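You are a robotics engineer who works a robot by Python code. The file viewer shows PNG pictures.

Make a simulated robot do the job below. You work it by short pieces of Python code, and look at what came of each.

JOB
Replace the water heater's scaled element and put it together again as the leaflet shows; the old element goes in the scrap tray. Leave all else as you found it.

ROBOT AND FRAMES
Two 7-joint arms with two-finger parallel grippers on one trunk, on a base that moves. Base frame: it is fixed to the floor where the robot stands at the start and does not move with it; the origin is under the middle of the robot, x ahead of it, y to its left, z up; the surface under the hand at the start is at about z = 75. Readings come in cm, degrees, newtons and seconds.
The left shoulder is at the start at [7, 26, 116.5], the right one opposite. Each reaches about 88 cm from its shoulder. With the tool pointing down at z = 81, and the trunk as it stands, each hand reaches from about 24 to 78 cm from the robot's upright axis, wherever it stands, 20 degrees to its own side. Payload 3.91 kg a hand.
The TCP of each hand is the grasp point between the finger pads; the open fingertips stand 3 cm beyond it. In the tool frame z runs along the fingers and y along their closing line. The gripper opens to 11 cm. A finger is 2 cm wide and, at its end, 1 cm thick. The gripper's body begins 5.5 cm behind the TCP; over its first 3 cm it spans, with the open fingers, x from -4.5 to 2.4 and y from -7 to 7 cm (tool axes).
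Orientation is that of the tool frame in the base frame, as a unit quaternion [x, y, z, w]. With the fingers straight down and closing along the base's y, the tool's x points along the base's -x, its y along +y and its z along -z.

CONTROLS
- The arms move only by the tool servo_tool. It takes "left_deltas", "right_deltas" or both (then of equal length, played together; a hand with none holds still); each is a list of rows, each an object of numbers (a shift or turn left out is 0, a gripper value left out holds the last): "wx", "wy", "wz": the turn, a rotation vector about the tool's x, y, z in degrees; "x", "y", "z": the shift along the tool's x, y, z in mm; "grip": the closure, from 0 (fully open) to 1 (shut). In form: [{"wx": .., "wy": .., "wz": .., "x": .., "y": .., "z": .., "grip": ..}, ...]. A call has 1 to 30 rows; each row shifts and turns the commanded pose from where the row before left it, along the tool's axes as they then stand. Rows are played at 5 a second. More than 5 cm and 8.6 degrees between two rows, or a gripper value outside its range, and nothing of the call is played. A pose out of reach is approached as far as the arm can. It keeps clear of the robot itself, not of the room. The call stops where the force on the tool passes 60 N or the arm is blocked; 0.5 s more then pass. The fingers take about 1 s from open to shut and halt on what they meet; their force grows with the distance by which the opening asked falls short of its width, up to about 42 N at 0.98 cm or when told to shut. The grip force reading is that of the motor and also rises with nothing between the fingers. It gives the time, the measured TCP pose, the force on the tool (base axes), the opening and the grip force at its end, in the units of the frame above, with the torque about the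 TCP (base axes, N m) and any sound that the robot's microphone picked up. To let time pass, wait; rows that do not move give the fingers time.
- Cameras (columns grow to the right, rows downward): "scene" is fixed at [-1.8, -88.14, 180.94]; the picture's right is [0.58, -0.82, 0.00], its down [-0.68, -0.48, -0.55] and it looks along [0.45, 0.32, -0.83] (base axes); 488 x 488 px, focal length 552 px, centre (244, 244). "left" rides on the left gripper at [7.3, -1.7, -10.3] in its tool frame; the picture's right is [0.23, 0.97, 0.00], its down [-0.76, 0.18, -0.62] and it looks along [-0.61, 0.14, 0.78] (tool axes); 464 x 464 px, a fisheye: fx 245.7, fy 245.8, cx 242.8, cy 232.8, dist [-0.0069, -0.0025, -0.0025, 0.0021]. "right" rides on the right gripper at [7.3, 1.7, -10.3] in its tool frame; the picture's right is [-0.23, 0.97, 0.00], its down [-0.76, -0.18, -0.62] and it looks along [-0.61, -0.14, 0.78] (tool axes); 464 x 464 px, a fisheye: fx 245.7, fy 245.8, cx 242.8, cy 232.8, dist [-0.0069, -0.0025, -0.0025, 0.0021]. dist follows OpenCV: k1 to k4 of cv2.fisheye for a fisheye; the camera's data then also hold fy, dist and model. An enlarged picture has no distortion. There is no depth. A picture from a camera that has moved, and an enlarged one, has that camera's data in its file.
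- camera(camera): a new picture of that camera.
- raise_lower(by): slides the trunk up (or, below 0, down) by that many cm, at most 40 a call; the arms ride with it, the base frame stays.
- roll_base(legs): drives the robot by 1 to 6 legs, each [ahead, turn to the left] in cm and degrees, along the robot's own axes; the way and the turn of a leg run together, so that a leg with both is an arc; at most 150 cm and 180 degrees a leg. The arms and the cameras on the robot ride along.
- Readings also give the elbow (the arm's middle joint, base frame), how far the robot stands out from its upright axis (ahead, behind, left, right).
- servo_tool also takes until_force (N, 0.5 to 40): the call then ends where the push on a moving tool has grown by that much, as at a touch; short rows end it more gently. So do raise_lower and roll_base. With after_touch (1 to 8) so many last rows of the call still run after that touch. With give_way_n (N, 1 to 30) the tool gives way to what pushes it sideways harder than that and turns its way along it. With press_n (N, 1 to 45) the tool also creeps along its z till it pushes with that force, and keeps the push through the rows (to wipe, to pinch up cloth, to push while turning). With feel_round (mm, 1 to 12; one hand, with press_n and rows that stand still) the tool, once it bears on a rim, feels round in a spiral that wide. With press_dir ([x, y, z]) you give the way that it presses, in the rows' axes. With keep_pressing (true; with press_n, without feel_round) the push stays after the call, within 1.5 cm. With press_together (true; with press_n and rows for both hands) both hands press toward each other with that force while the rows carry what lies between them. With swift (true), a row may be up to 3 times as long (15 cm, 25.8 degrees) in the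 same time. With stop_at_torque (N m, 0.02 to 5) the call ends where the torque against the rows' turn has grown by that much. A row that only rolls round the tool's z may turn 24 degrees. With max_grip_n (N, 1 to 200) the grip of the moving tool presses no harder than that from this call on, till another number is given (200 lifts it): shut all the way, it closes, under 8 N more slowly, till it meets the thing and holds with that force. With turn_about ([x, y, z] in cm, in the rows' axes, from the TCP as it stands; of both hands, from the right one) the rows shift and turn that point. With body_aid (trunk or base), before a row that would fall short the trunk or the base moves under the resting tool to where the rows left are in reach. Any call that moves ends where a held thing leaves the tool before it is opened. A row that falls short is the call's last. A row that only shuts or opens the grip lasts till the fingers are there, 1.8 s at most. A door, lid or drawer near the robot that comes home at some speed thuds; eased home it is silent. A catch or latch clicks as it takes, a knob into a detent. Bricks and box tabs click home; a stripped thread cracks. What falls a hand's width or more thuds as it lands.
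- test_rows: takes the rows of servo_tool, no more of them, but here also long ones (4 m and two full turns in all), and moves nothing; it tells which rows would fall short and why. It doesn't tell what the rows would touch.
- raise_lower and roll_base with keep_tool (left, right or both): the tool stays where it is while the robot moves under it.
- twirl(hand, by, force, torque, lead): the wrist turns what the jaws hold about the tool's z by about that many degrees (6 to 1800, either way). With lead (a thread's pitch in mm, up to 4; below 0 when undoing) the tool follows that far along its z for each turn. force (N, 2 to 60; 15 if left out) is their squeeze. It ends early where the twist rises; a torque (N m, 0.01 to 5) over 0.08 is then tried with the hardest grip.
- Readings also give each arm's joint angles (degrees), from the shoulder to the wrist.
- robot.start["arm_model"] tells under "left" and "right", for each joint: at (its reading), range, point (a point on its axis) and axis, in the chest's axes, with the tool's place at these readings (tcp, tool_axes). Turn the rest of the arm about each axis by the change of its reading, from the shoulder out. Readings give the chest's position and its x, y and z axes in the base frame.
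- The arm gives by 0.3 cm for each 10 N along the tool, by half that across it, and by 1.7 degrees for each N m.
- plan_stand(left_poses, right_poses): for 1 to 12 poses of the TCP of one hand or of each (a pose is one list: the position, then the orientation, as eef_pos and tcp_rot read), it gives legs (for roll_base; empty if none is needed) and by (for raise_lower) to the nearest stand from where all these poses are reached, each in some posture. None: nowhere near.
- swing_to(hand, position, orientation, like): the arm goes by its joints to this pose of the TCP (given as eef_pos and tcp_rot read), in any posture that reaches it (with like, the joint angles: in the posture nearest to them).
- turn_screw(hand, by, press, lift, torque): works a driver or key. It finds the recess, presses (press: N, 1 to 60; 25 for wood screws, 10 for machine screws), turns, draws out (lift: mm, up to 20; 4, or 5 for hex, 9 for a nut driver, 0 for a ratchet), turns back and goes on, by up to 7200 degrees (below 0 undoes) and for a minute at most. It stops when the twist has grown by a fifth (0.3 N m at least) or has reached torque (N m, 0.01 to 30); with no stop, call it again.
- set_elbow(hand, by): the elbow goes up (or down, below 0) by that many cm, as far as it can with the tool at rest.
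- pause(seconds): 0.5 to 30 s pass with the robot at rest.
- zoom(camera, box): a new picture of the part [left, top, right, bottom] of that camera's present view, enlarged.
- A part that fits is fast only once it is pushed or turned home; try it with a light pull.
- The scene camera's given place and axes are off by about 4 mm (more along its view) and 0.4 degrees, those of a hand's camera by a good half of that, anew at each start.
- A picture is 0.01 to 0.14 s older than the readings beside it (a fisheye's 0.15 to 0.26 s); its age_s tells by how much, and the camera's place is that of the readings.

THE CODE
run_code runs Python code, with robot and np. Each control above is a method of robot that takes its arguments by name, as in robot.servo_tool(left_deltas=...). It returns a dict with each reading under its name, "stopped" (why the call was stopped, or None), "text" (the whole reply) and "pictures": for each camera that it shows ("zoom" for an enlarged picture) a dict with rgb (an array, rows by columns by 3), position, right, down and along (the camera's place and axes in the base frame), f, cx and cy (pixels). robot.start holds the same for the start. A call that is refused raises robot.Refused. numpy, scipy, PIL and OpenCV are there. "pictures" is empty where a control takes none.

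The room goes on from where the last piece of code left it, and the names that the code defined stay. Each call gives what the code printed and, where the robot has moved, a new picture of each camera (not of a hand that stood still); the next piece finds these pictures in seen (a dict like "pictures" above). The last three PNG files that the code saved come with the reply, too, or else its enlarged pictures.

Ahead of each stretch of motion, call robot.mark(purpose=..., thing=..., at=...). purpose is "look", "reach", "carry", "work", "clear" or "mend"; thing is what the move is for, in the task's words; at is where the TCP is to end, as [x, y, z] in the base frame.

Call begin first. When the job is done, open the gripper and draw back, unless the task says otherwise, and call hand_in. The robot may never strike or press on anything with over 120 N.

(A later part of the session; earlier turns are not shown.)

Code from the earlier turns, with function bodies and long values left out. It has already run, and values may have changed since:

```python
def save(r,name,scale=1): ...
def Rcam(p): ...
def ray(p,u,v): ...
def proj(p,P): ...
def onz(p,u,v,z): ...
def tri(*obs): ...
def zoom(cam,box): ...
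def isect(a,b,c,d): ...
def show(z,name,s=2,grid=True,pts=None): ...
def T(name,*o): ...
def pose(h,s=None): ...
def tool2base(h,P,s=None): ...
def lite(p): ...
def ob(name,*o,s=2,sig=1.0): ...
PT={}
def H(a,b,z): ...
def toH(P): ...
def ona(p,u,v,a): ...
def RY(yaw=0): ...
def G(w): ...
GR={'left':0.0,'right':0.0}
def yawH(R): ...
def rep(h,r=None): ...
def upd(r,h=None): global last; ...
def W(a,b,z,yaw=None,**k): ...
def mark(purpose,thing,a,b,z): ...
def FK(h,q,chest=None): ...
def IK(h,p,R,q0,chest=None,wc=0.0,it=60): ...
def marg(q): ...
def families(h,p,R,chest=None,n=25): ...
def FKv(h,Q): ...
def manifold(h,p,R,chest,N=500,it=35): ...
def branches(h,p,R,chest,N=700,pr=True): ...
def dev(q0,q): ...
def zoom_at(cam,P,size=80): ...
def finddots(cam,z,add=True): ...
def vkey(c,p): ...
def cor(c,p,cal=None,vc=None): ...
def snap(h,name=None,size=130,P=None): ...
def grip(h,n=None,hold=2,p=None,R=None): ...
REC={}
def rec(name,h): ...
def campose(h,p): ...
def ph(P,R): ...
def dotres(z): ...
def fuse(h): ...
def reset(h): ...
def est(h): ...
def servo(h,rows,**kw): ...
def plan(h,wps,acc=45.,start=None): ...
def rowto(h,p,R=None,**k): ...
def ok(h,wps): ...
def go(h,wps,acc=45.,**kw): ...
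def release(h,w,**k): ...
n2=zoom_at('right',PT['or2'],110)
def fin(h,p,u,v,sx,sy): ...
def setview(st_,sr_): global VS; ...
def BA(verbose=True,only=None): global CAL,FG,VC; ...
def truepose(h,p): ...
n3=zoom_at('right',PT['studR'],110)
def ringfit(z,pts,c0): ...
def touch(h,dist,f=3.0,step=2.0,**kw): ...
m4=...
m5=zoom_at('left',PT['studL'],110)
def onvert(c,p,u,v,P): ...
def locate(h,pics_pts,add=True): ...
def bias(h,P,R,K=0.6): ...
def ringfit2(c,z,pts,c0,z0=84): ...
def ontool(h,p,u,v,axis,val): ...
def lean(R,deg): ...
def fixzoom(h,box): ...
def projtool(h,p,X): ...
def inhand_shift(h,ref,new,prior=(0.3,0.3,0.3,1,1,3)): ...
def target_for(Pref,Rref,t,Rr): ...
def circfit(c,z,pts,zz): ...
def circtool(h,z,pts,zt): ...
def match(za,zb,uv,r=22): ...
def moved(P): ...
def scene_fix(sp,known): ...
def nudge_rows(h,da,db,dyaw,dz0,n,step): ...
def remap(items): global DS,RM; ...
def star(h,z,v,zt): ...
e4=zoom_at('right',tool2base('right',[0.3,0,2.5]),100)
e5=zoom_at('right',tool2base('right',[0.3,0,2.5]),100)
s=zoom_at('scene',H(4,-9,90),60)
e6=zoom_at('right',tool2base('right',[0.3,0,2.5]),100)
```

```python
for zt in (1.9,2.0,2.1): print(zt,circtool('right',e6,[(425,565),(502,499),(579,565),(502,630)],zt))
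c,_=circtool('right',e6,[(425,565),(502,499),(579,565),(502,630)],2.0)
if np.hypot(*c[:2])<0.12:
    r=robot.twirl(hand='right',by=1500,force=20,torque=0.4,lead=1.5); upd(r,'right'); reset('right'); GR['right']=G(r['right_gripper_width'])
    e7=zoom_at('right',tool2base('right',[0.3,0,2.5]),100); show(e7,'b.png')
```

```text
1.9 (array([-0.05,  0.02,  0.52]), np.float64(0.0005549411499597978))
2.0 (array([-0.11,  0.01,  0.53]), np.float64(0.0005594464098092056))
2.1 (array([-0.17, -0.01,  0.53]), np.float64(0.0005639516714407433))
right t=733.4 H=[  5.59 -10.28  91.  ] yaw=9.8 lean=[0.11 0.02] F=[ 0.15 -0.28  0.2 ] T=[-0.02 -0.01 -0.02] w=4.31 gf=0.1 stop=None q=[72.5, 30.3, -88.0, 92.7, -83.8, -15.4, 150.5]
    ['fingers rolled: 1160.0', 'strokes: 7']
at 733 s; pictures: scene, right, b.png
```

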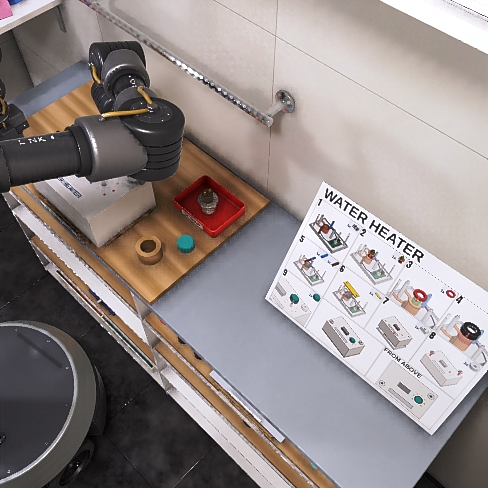

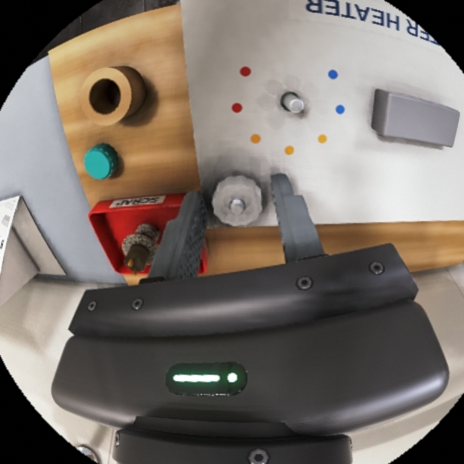

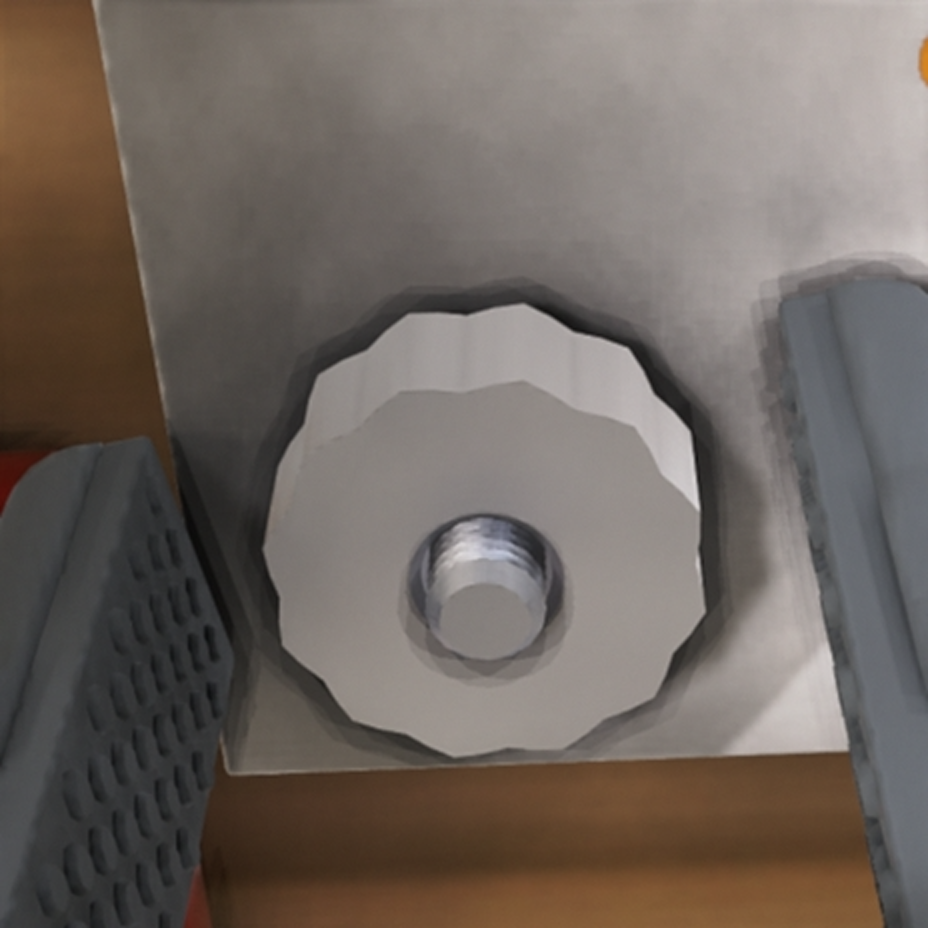

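```python
r=robot.twirl(hand='right',by=450,force=20,torque=0.4,lead=1.5); upd(r,'right'); reset('right'); GR['right']=G(r['right_gripper_width'])
e8=zoom_at('right',tool2base('right',[0.3,0,2.5]),100); show(e8,'b.png')
show(n2,'o1.png'); show(n3,'o2.png')
```

```text
right t=754.8 H=[  5.53 -10.31  90.98] yaw=172.1 lean=[-0.12  0.11] F=[ 0.21 -0.07  1.3 ] T=[0.01 0.   0.02] w=4.27 gf=0.0 stop=the twist at the wrist rose to the torque asked for q=[78.1, 30.0, -98.4, 94.1, -76.4, -11.2, -9.5]
    ['fingers rolled: 60.0', 'strokes: 2', 'stopped: the twist at the wrist rose to the torque asked for']
at 755 s; pictures: scene, right, b.png, o1.png, o2.png
```

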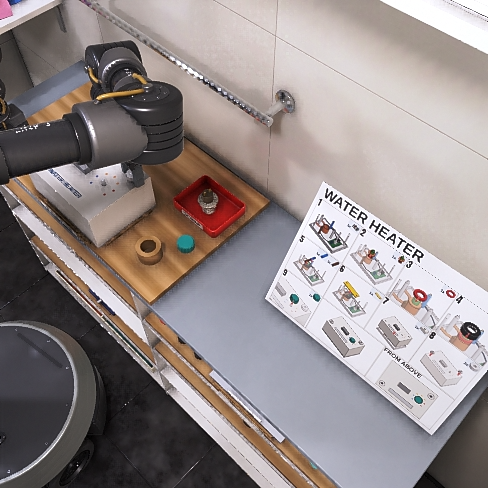

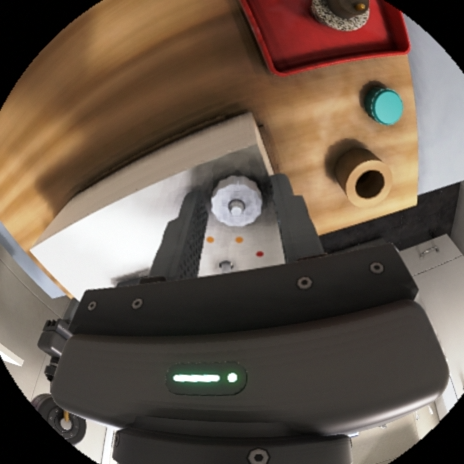

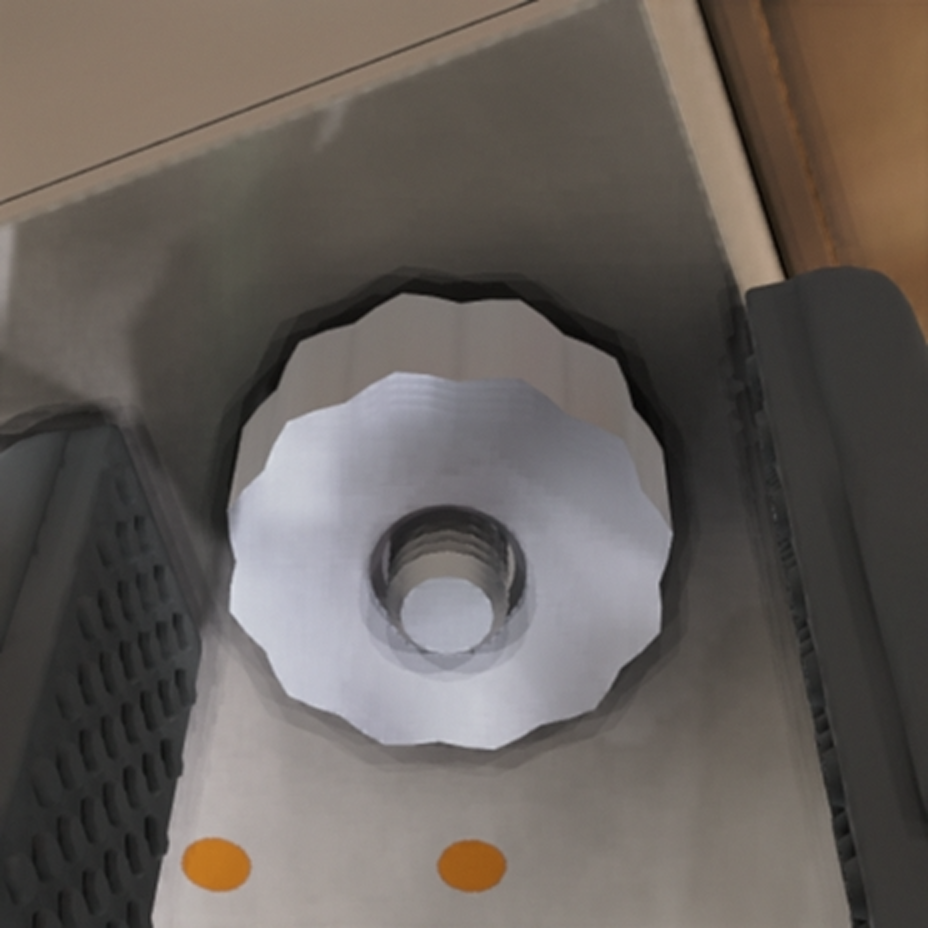

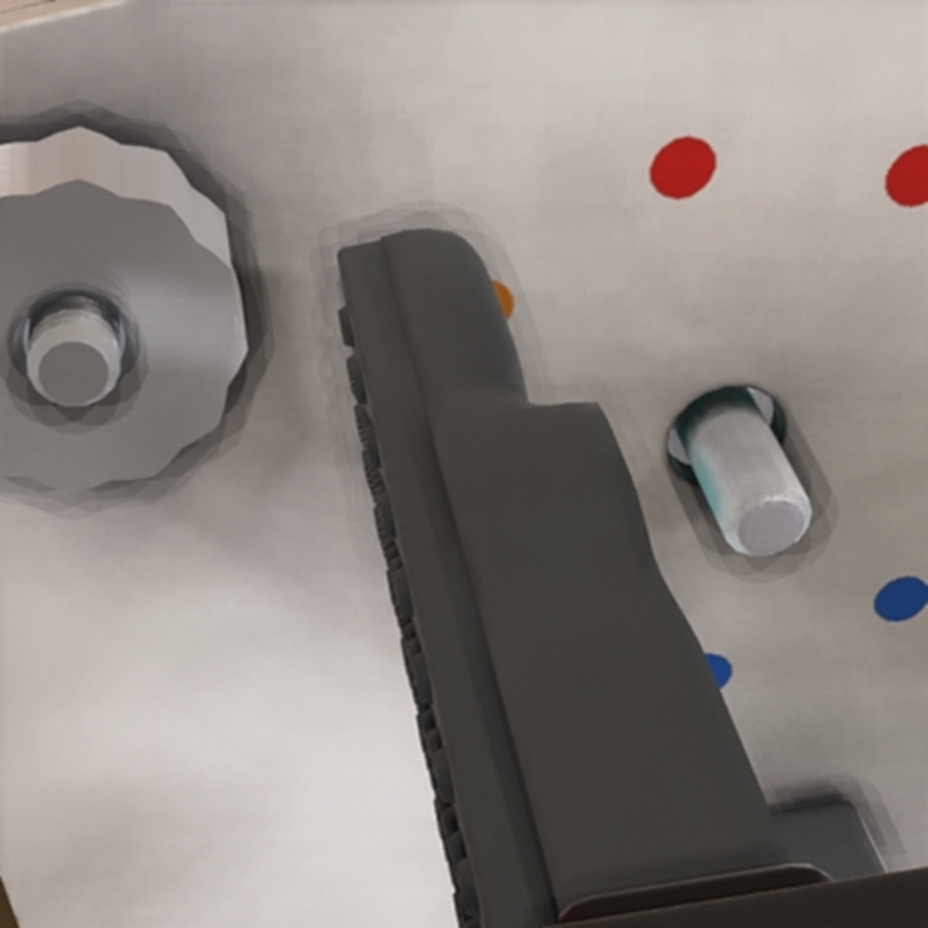

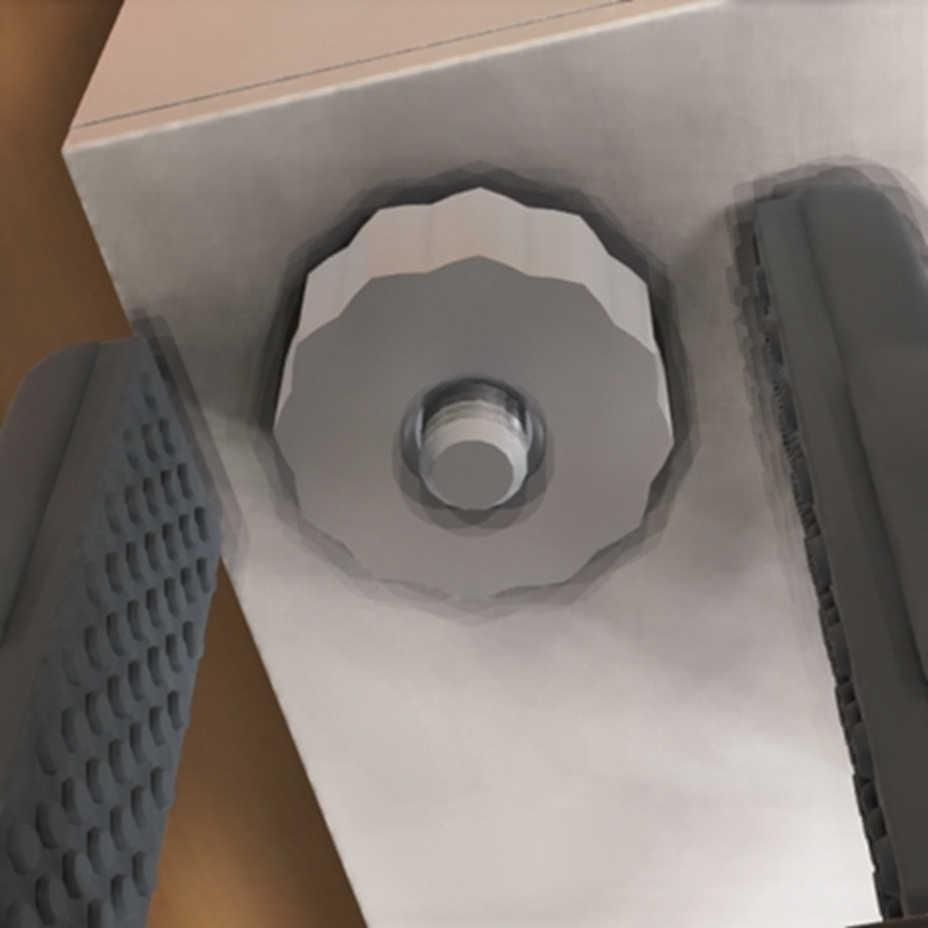

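```python
def protr(h,z,hole,tip,zt):
    c=ontool(h,z,*hole,2,zt); zs=np.arange(0.5,2.5,0.01); d=[np.linalg.norm(ontool(h,z,*tip,2,q)[:2]-c[:2]) for q in zs]; return round(zt-zs[int(np.argmin(d))],2)
print('protrusion now',protr('right',e8,(448,570),(446,616),1.95),'first',protr('right',n3,(474,430),(474,475),1.95))
pk=toH(REC['knob_off'][0]); print(pk)
p0=toH(est('right')[0]); y0_=yawH(est('right')[1])
mark('reach','knob',pk[0],pk[1],83.0)
r=go('right',[W(p0[0],p0[1],93.3,y0_,v=8,r=0.7),W(p0[0],p0[1]-1.5,96,y0_-8,v=14,r=2),W(pk[0],pk[1],95.5,100,w=5.5,v=16,r=3),W(pk[0],pk[1],88,90,w=5.5,v=10,r=2),W(pk[0],pk[1],83.0,90,w=5.5,v=6)],acc=28)
kA=snap('right','k.png',150)
nL=snap('left','n.png',150); rep('left')
```

```text
protrusion now 0.56 first 0.61
[  5.49 -26.03  79.97]
right t=760.0 H=[  5.53 -25.99  82.92] yaw=89.9 lean=[-0.31 -0.19] F=[-0.69 -0.11  0.8 ] T=[ 0.02 -0.04  0.03] w=5.48 gf=0.1 stop=None q=[73.8, 45.8, -109.4, 88.0, -58.9, -10.1, 50.6]
    ["right joints allow a turn about the tool's z of: [130.0, -230.0]"]
    est [  5.51 -26.01  82.96] yaw 89.92 lean [-0.17 -0.1 ]
left t=760.0 H=[-7.22 20.88 83.19] yaw=-90.1 lean=[0.06 0.25] F=[ 0.16 -0.38  1.1 ] T=[ 0.03 -0.06  0.01] w=4.53 gf=0.0 stop=None q=[79.3, 10.4, -121.1, 97.4, -58.5, -14.5, 76.7]
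    ["right joints allow a turn about the tool's z of: [130.0, -230.0]"]
at 760 s; pictures: scene, right, k.png, n.png
```

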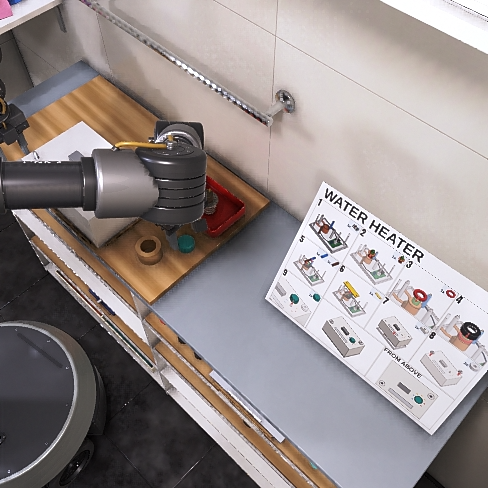

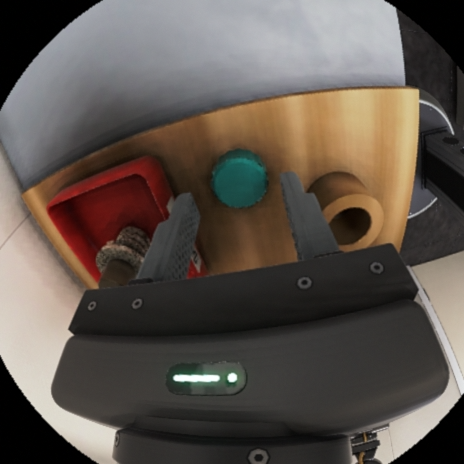

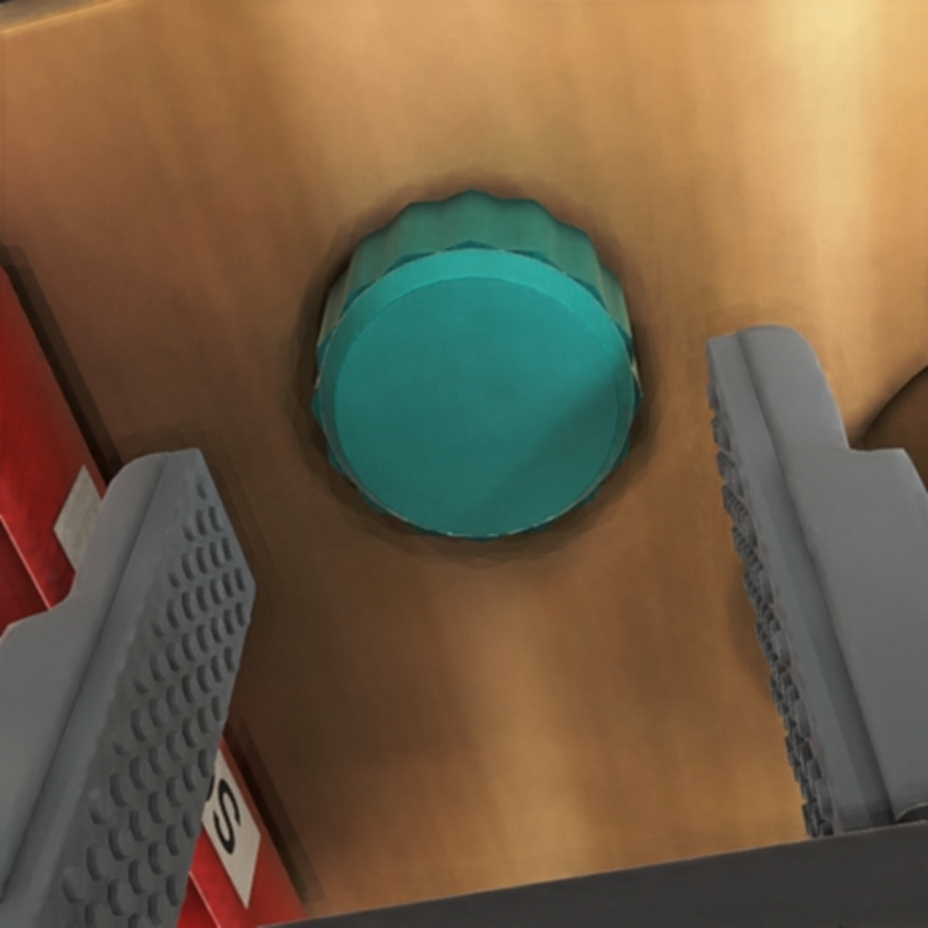

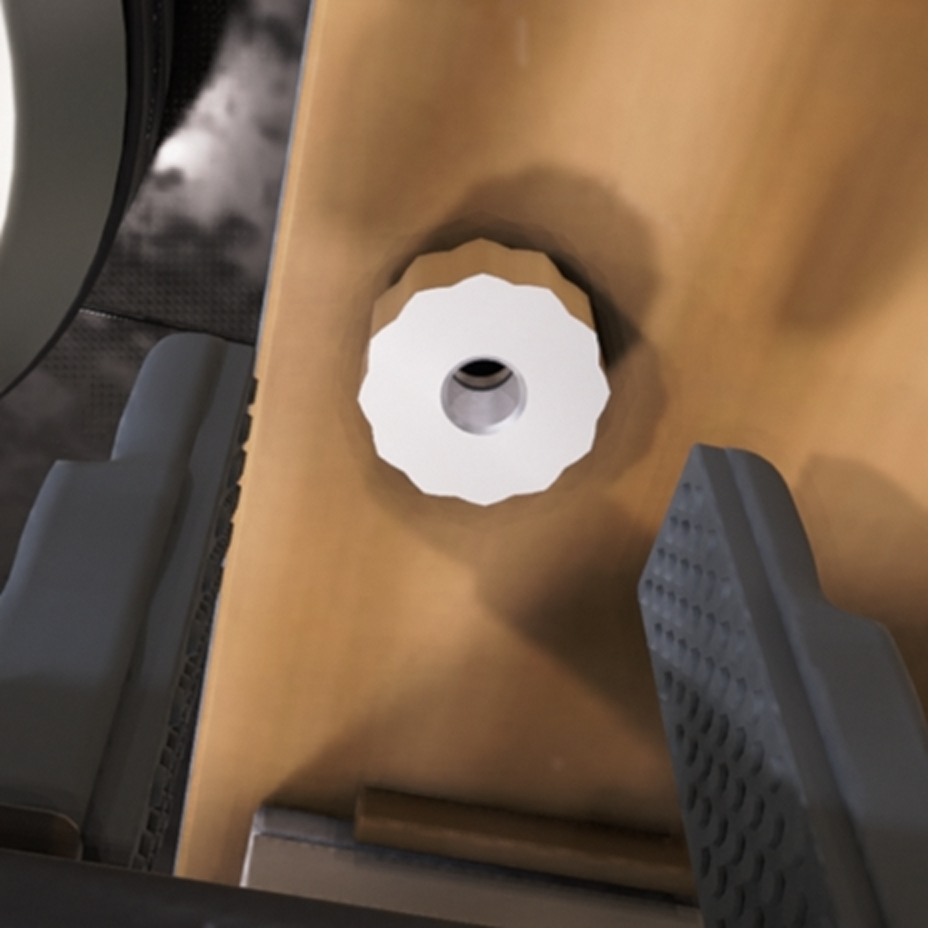

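```python
vL=[(483,273),(547,289),(594,334),(611,393),(595,449),(548,491),(485,506),(425,494),(376,455),(358,399),(371,338),(415,292)]
for zt in (4.7,4.8,4.9,5.0): print(zt,star('left',nL,vL,zt))
for n in ('m4','m5','n6','nR_free'):
    p=globals()[n]; print(n,toH(p['position']))
show(m5,'o1.png')
```

```text
4.7 (array([0.15, 0.29, 1.5 ]), np.float64(0.025), np.float64(-14.9))
4.8 (array([0.11, 0.3 , 1.51]), np.float64(0.025), np.float64(-14.9))
4.9 (array([0.06, 0.32, 1.52]), np.float64(0.026), np.float64(-14.9))
5.0 (array([0.01, 0.33, 1.53]), np.float64(0.026), np.float64(-14.9))
m4 [-13.37  11.08 101.84]
m5 [-13.19  11.03 102.54]
n6 [  1.3   -4.31 102.71]
nR_free [  1.3   -4.31 102.71]
at 760 s; pictures: o1.png
```

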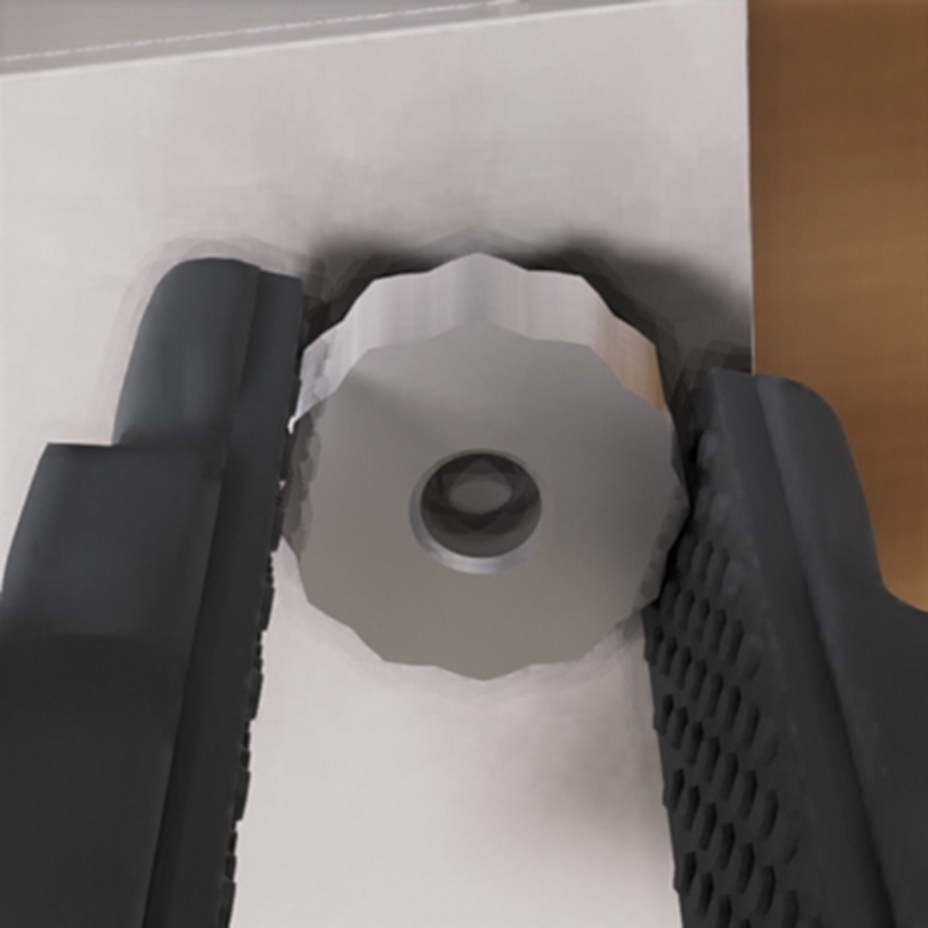

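```python
reset('left')
mark('reach','left thumb nut',-6.9,20.96,80.35)
r=servo('left',[{'x':0.7,'y':3.1,'z':6},{'z':6},{'z':6},{'z':5},{'z':3},{'z':2.3}],until_force=3)
if r['stopped']: raise RuntimeError('touch')
r=grip('left',25)
f1=snap('left','a.png',110)
ps=toH(PT['studL'])+[0.12,0.08,0]
if 2.6<r['left_gripper_width']<3.1:
    mark('carry','left thumb nut',ps[0],ps[1],94.1)
    p0=toH(est('left')[0])
    r=go('left',[W(p0[0],p0[1],86,-90,v=12,r=1.5),W(-6.8,20,96.3,-90,v=16,r=3),W(ps[0],ps[1],96.5,-90,v=12,r=1.2),W(ps[0],ps[1],94.1,-90,v=5)],acc=26)
    f2=zoom_at('left',tool2base('left',[0.3,0,4.3]),90); show(f2,'b.png')
    sN2=zoom_at('scene',H(-5,9,90),60); show(cor('scene',sN2),'s.png',pts=[PT[k] for k in ('studL','cNL','hNL')])
```

```text
left t=761.8 H=[-6.84 21.   80.44] yaw=-90.1 lean=[0.06 0.25] F=[ 0.67 -0.4   0.3 ] T=[0.01 0.01 0.01] w=4.53 gf=0.1 stop=None q=[76.1, 9.9, -122.1, 92.4, -56.2, -15.1, 72.9]
    ["left joints allow a turn about the tool's z of: [250.0, -110.0]"]
    est [-6.87 20.98 80.4 ] yaw -90.07 lean [0.06 0.25]
left t=763.6 H=[-6.89 20.99 80.47] yaw=-90.1 lean=[0.06 0.25] F=[-0.33  0.15  0.6 ] T=[-0.01  0.01  0.01] w=2.91 gf=23.0 stop=None q=[76.1, 9.9, -122.0, 92.5, -56.3, -15.1, 73.0]
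    ["left joints allow a turn about the tool's z of: [250.0, -110.0]"]
    est [-6.88 20.98 80.43] yaw -90.07 lean [0.06 0.25]
left t=766.8 H=[-6.   10.08 94.23] yaw=-90.0 lean=[0.24 0.1 ] F=[-0.08  0.49 -1.2 ] T=[-0.01 -0.02 -0.04] w=2.91 gf=23.2 stop=None q=[90.1, -2.9, -112.5, 98.6, -67.7, -3.4, 91.8]
    ["left joints allow a turn about the tool's z of: [280.0, -80.0]"]
    est [-5.94 10.13 94.15] yaw -89.99 lean [0.08 0.04]
at 767 s; pictures: scene, left, a.png, b.png, s.png
```

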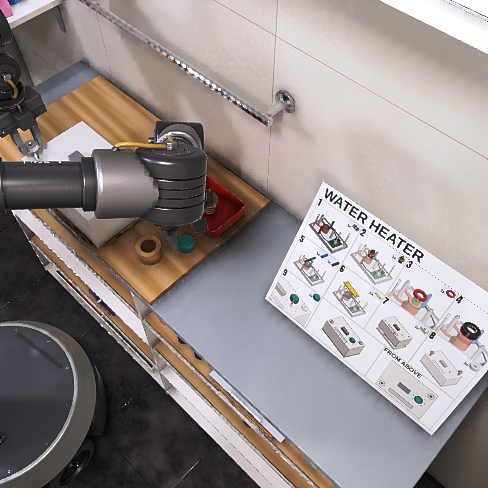

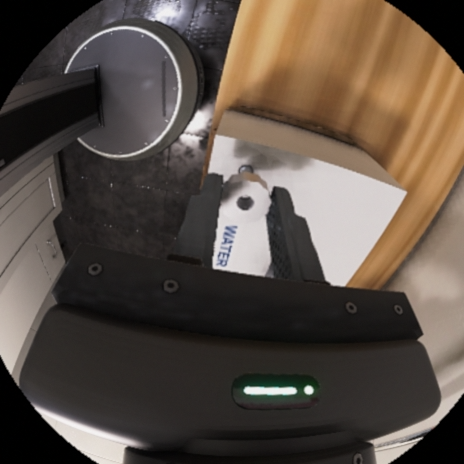

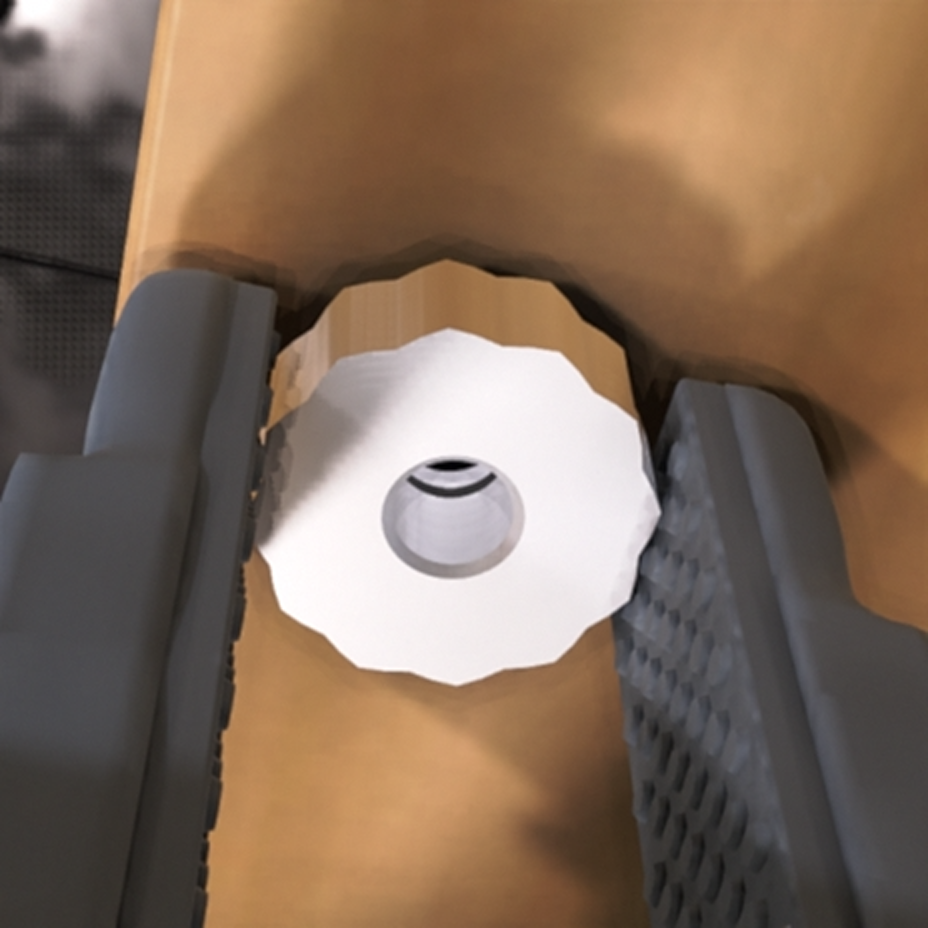

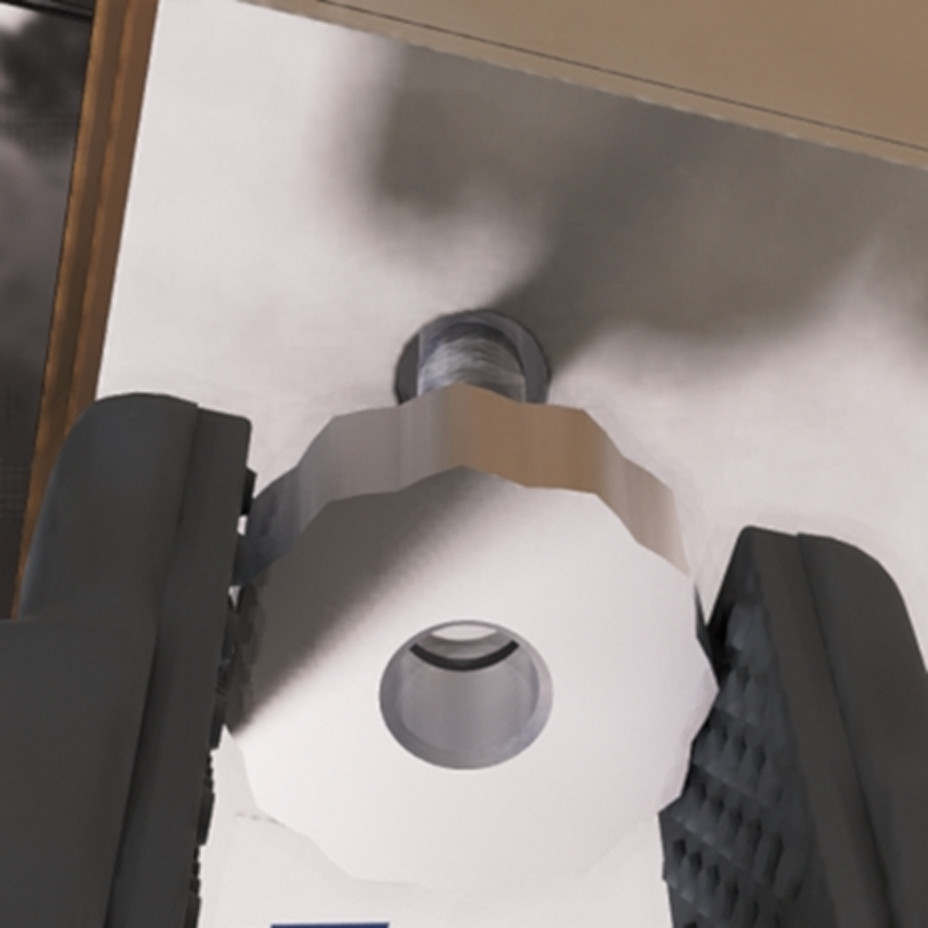

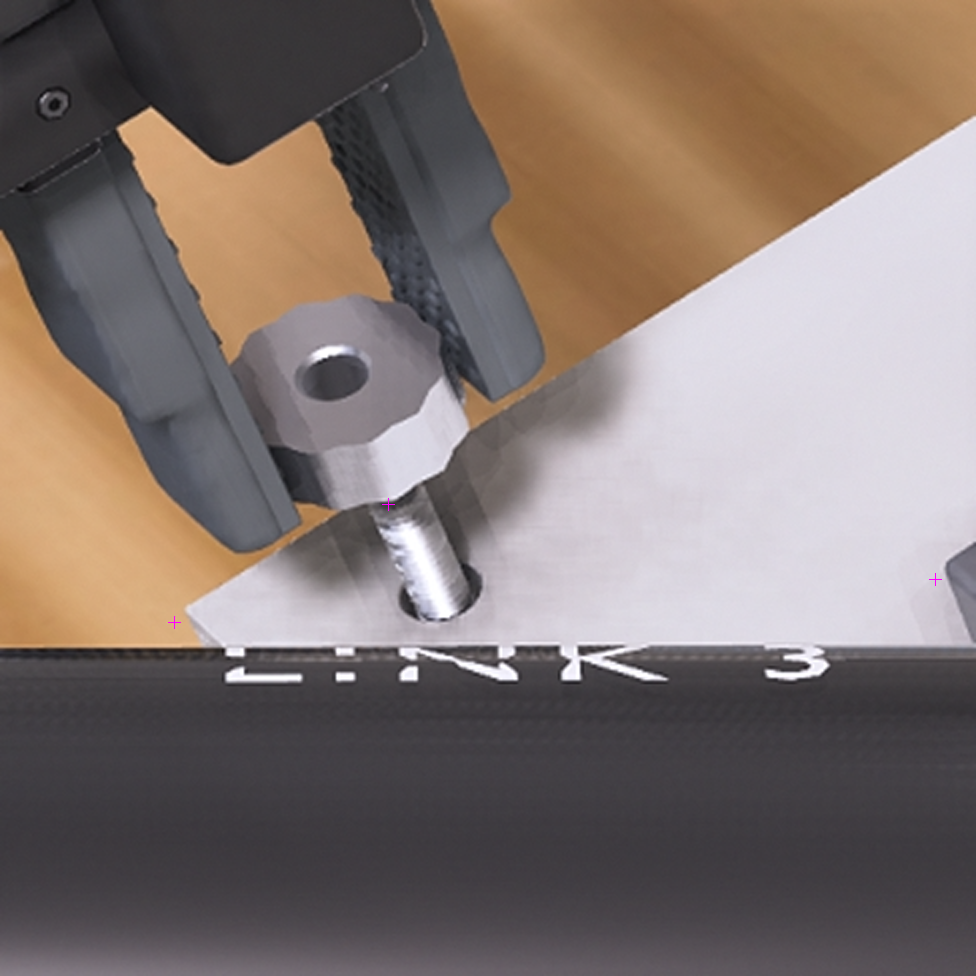

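```python
vv=[(448,328),(559,351),(660,513),(634,598),(554,662),(457,686),(359,668),(282,610)]
for zt in (1.9,2.0,2.1): print(zt,star('left',f1,vv,zt),circtool('left',f2,[(379,695),(465,620),(553,694),(466,770)],zt))
for zt in (6.35,6.45,6.55): print(zt,'hole',circtool('left',f2,[(395,385),(412,337),(473,309),(530,330),(551,375),(546,402)],zt), 'stud',(ontool('left',f2,418,378,2,zt)+ontool('left',f2,525,378,2,zt))/2)
q=cor('scene',sN2)
print('hole',toH(onz(q,441/2,592/2,87.7)))
for zt in (92.1,92.2,92.3): print(zt,toH(onz(q,331/2,373/2,zt)))
```

```text
1.9 (array([ 0.05, -0.02,  1.49]), np.float64(0.014), np.float64(15.0)) (array([ 0.05, -0.01,  0.52]), np.float64(0.0018256578508031307))
2.0 (array([-0.01,  0.  ,  1.5 ]), np.float64(0.014), np.float64(15.0)) (array([-0.01,  0.01,  0.52]), np.float64(0.0018409689860293676))
2.1 (array([-0.07,  0.02,  1.52]), np.float64(0.014), np.float64(15.0)) (array([-0.07,  0.02,  0.52]), np.float64(0.0018562801099915038))
6.35 hole (array([0.02, 0.11, 0.57]), np.float64(0.007277064325681093)) stud [0.06 0.09 6.35]
6.45 hole (array([-0.02,  0.12,  0.58]), np.float64(0.007321507856838827)) stud [0.01 0.1  6.45]
6.55 hole (array([-0.06,  0.13,  0.58]), np.float64(0.007365951334611487)) stud [-0.03  0.11  6.55]
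hole [-5.82 10.17 87.7 ]
92.1 [-5.96 10.19 92.1 ]
92.2 [-5.99 10.08 92.2 ]
92.3 [-6.02  9.97 92.3 ]
at 767 s; pictures: none, as the robot has not moved
```

```python
mark('carry','left thumb nut',-5.83,10.15,91.6)
r=servo('left',nudge_rows('left',0.11,0.02,0.0,0.3,16,1.6),until_force=3)
f3=zoom_at('left',tool2base('left',[0.3,0,2.5]),100); show(f3,'b.png')
s=zoom_at('scene',H(-5,9,90),60); show(cor('scene',s),'s.png',pts=[PT[k] for k in ('studL','cNL','hNL')])
```

```text
left t=770.5 H=[-5.91 10.22 91.71] yaw=-90.0 lean=[0.24 0.1 ] F=[-1.05  0.24  0.2 ] T=[0.03 0.   0.  ] w=2.91 gf=22.7 stop=stopped in row 16 (left hand): the force on the tool changed by as much as was asked; the commanded pose now lies on the row's line, as far along as the tool got q=[87.3, -3.3, -114.1, 95.9, -66.4, -5.2, 89.6]
    ["left joints allow a turn about the tool's z of: [270.0, -80.0]", "stopped in row 16 (left hand): the force on the tool changed by as much as was asked; the commanded pose now lies on the row's line, as far along as the tool got"]
    est [-5.91 10.22 91.71] yaw -89.98 lean [0.24 0.1 ]
at 770 s; pictures: scene, left, b.png, s.png
```

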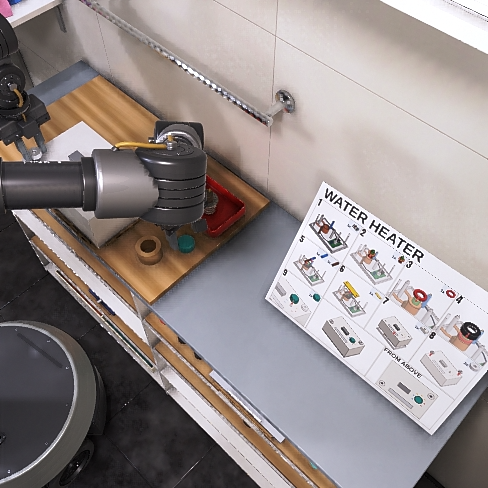

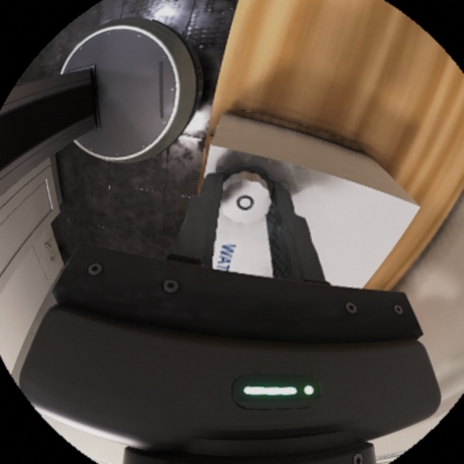

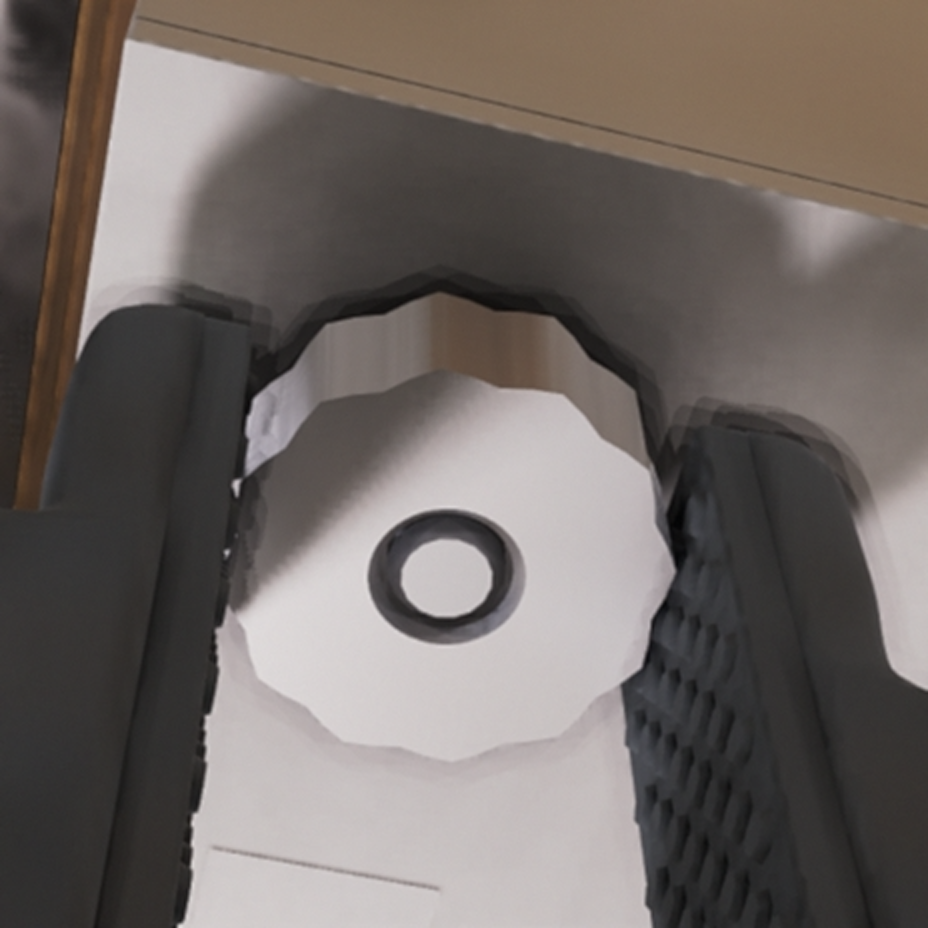

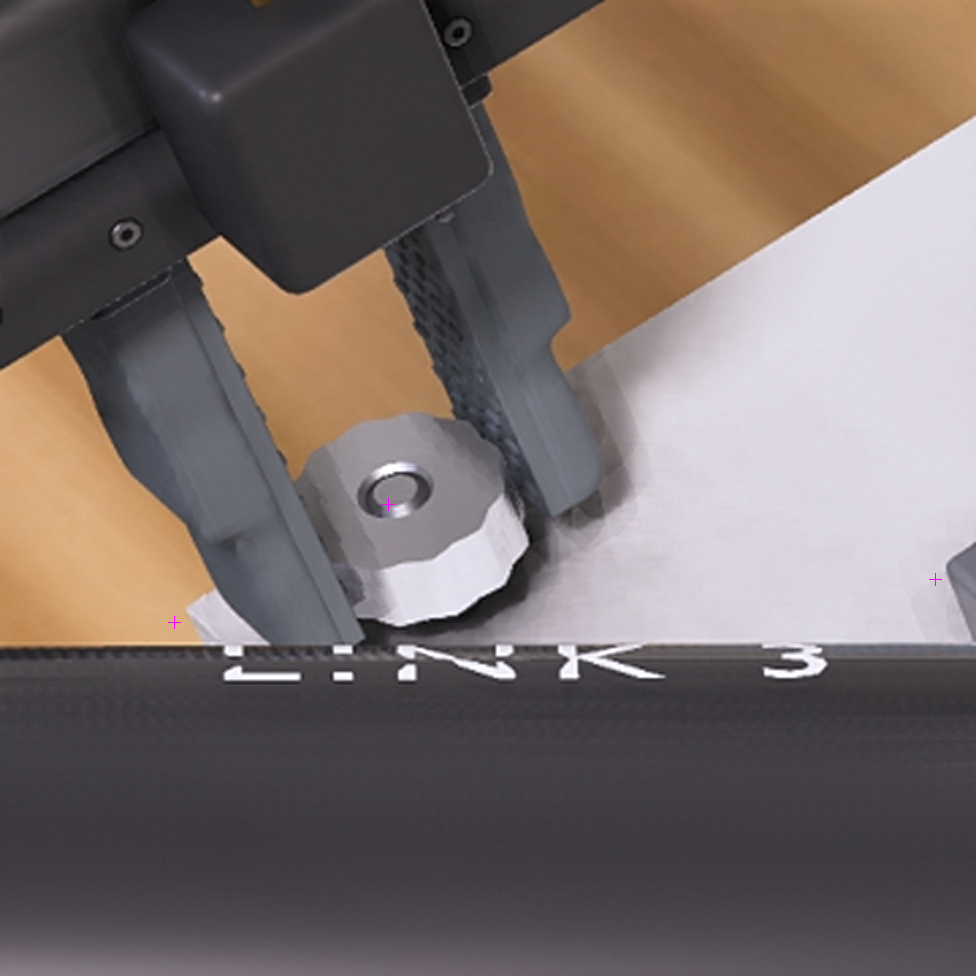

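```python
mark('work','left thumb nut',-5.9,10.2,91.1)
r=servo('left',[{'wz':12,'z':0.05}]+[{'wz':20,'z':0.083}]*8+[{'wz':8,'z':0.03}],press_n=3,stop_at_torque=0.3)
f4=zoom_at('left',tool2base('left',[0.3,0,2.5]),100); show(f4,'b.png')
```

```text
left t=772.9 H=[-5.87 10.13 91.63] yaw=89.8 lean=[-0.16 -0.01] F=[-0.47  1.04  2.8 ] T=[-0.03 -0.04  0.03] w=2.91 gf=22.8 stop=None q=[100.3, -12.0, -134.9, 98.7, -42.2, 3.7, -81.1]
    ["left joints allow a turn about the tool's z of: [90.0, -260.0]"]
    est [-5.87 10.13 91.63] yaw 89.77 lean [-0.16 -0.01]
at 773 s; pictures: scene, left, b.png
```

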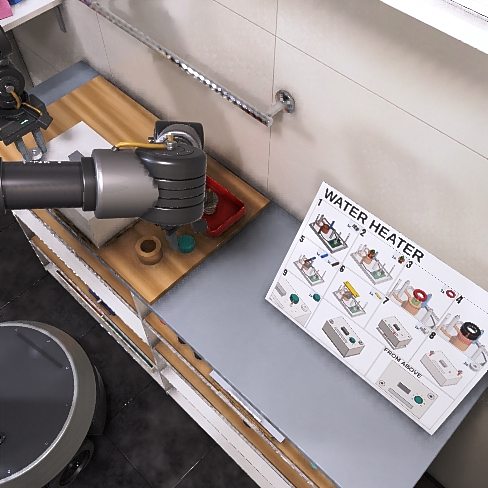

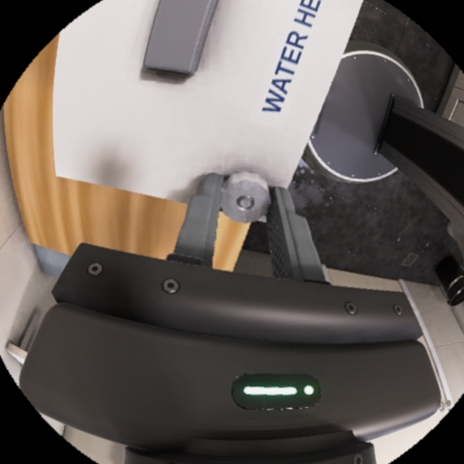

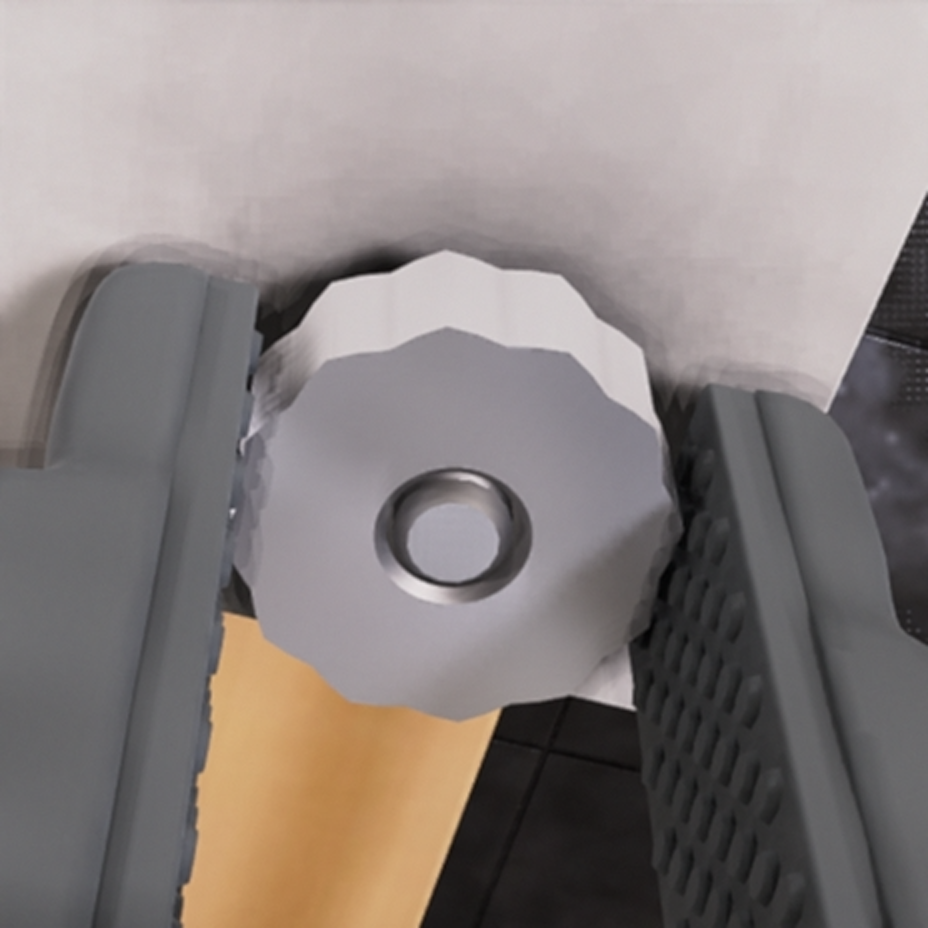

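```python
r=robot.twirl(hand='left',by=1600,force=20,torque=0.4,lead=1.5); upd(r,'left'); reset('left'); GR['left']=G(r['left_gripper_width'])
f5=zoom_at('left',tool2base('left',[0.3,0,2.5]),100); show(f5,'b.png')
```

```text
left t=832.5 H=[-5.77 10.22 91.01] yaw=19.8 lean=[0.44 0.59] F=[-0.24  0.26  0.1 ] T=[ 0.01 -0.02 -0.02] w=4.52 gf=0.1 stop=None q=[90.2, -5.4, -118.9, 96.1, -61.9, -3.1, -158.5]
    ['fingers rolled: 970.0', 'strokes: 6']
at 832 s; pictures: scene, left, b.png
```

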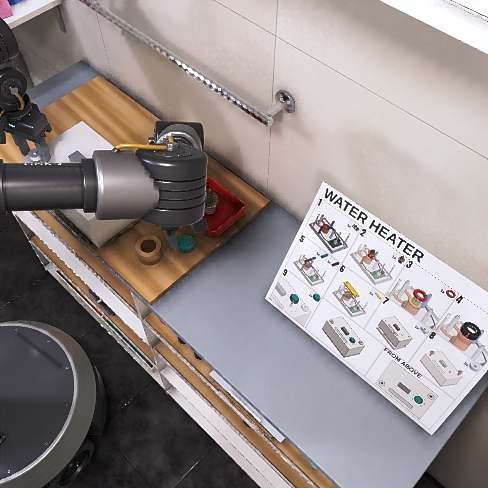

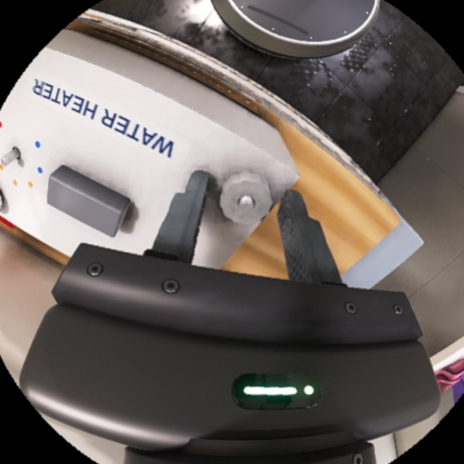

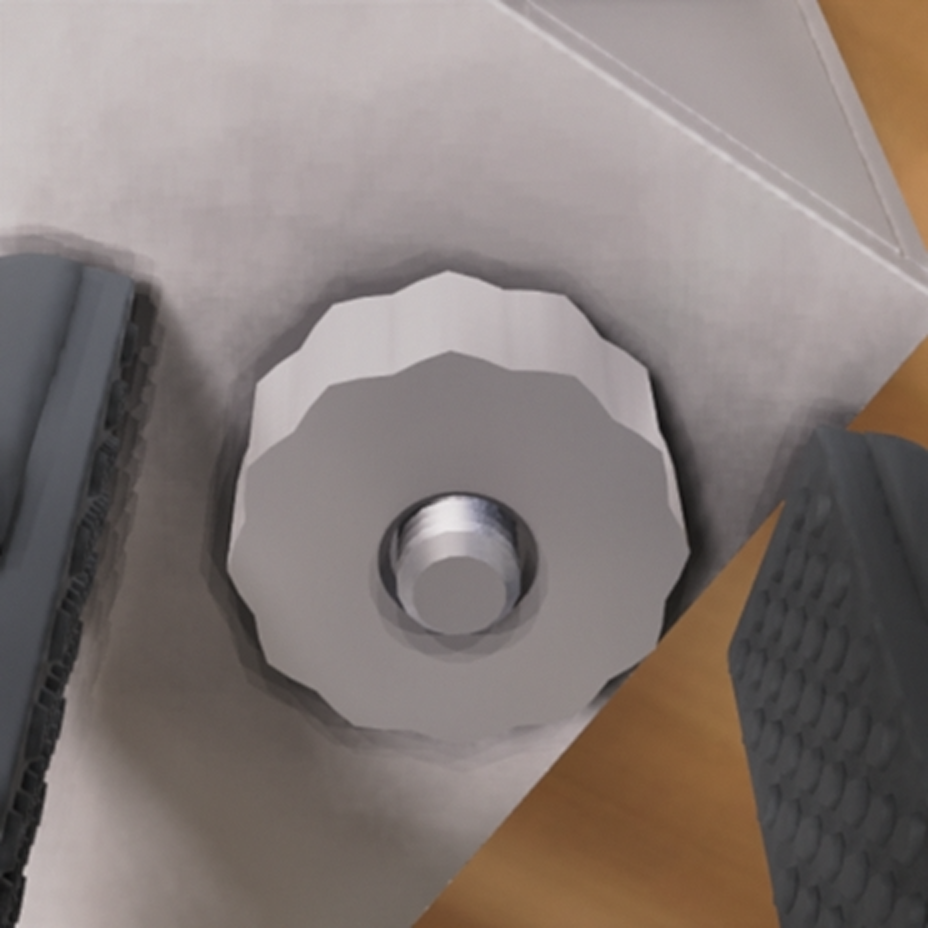

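```python
r=robot.twirl(hand='left',by=650,force=20,torque=0.4,lead=1.5); upd(r,'left'); reset('left'); GR['left']=G(r['left_gripper_width'])
f6=zoom_at('left',tool2base('left',[0.3,0,2.5]),100); show(f6,'b.png'); show(m4,'o1.png')
```

```text
left t=898.9 H=[-5.86 10.06 90.82] yaw=-179.2 lean=[-0.26  0.32] F=[0.09 0.72 0.  ] T=[-0.01 -0.    0.04] w=4.48 gf=0.1 stop=the twist at the wrist rose to the torque asked for q=[75.5, -0.7, -97.3, 91.5, -83.6, -14.4, -5.9]
    ['fingers rolled: 618.0', 'strokes: 7', 'stopped: the twist at the wrist rose to the torque asked for']
at 899 s; pictures: scene, left, b.png, o1.png
```

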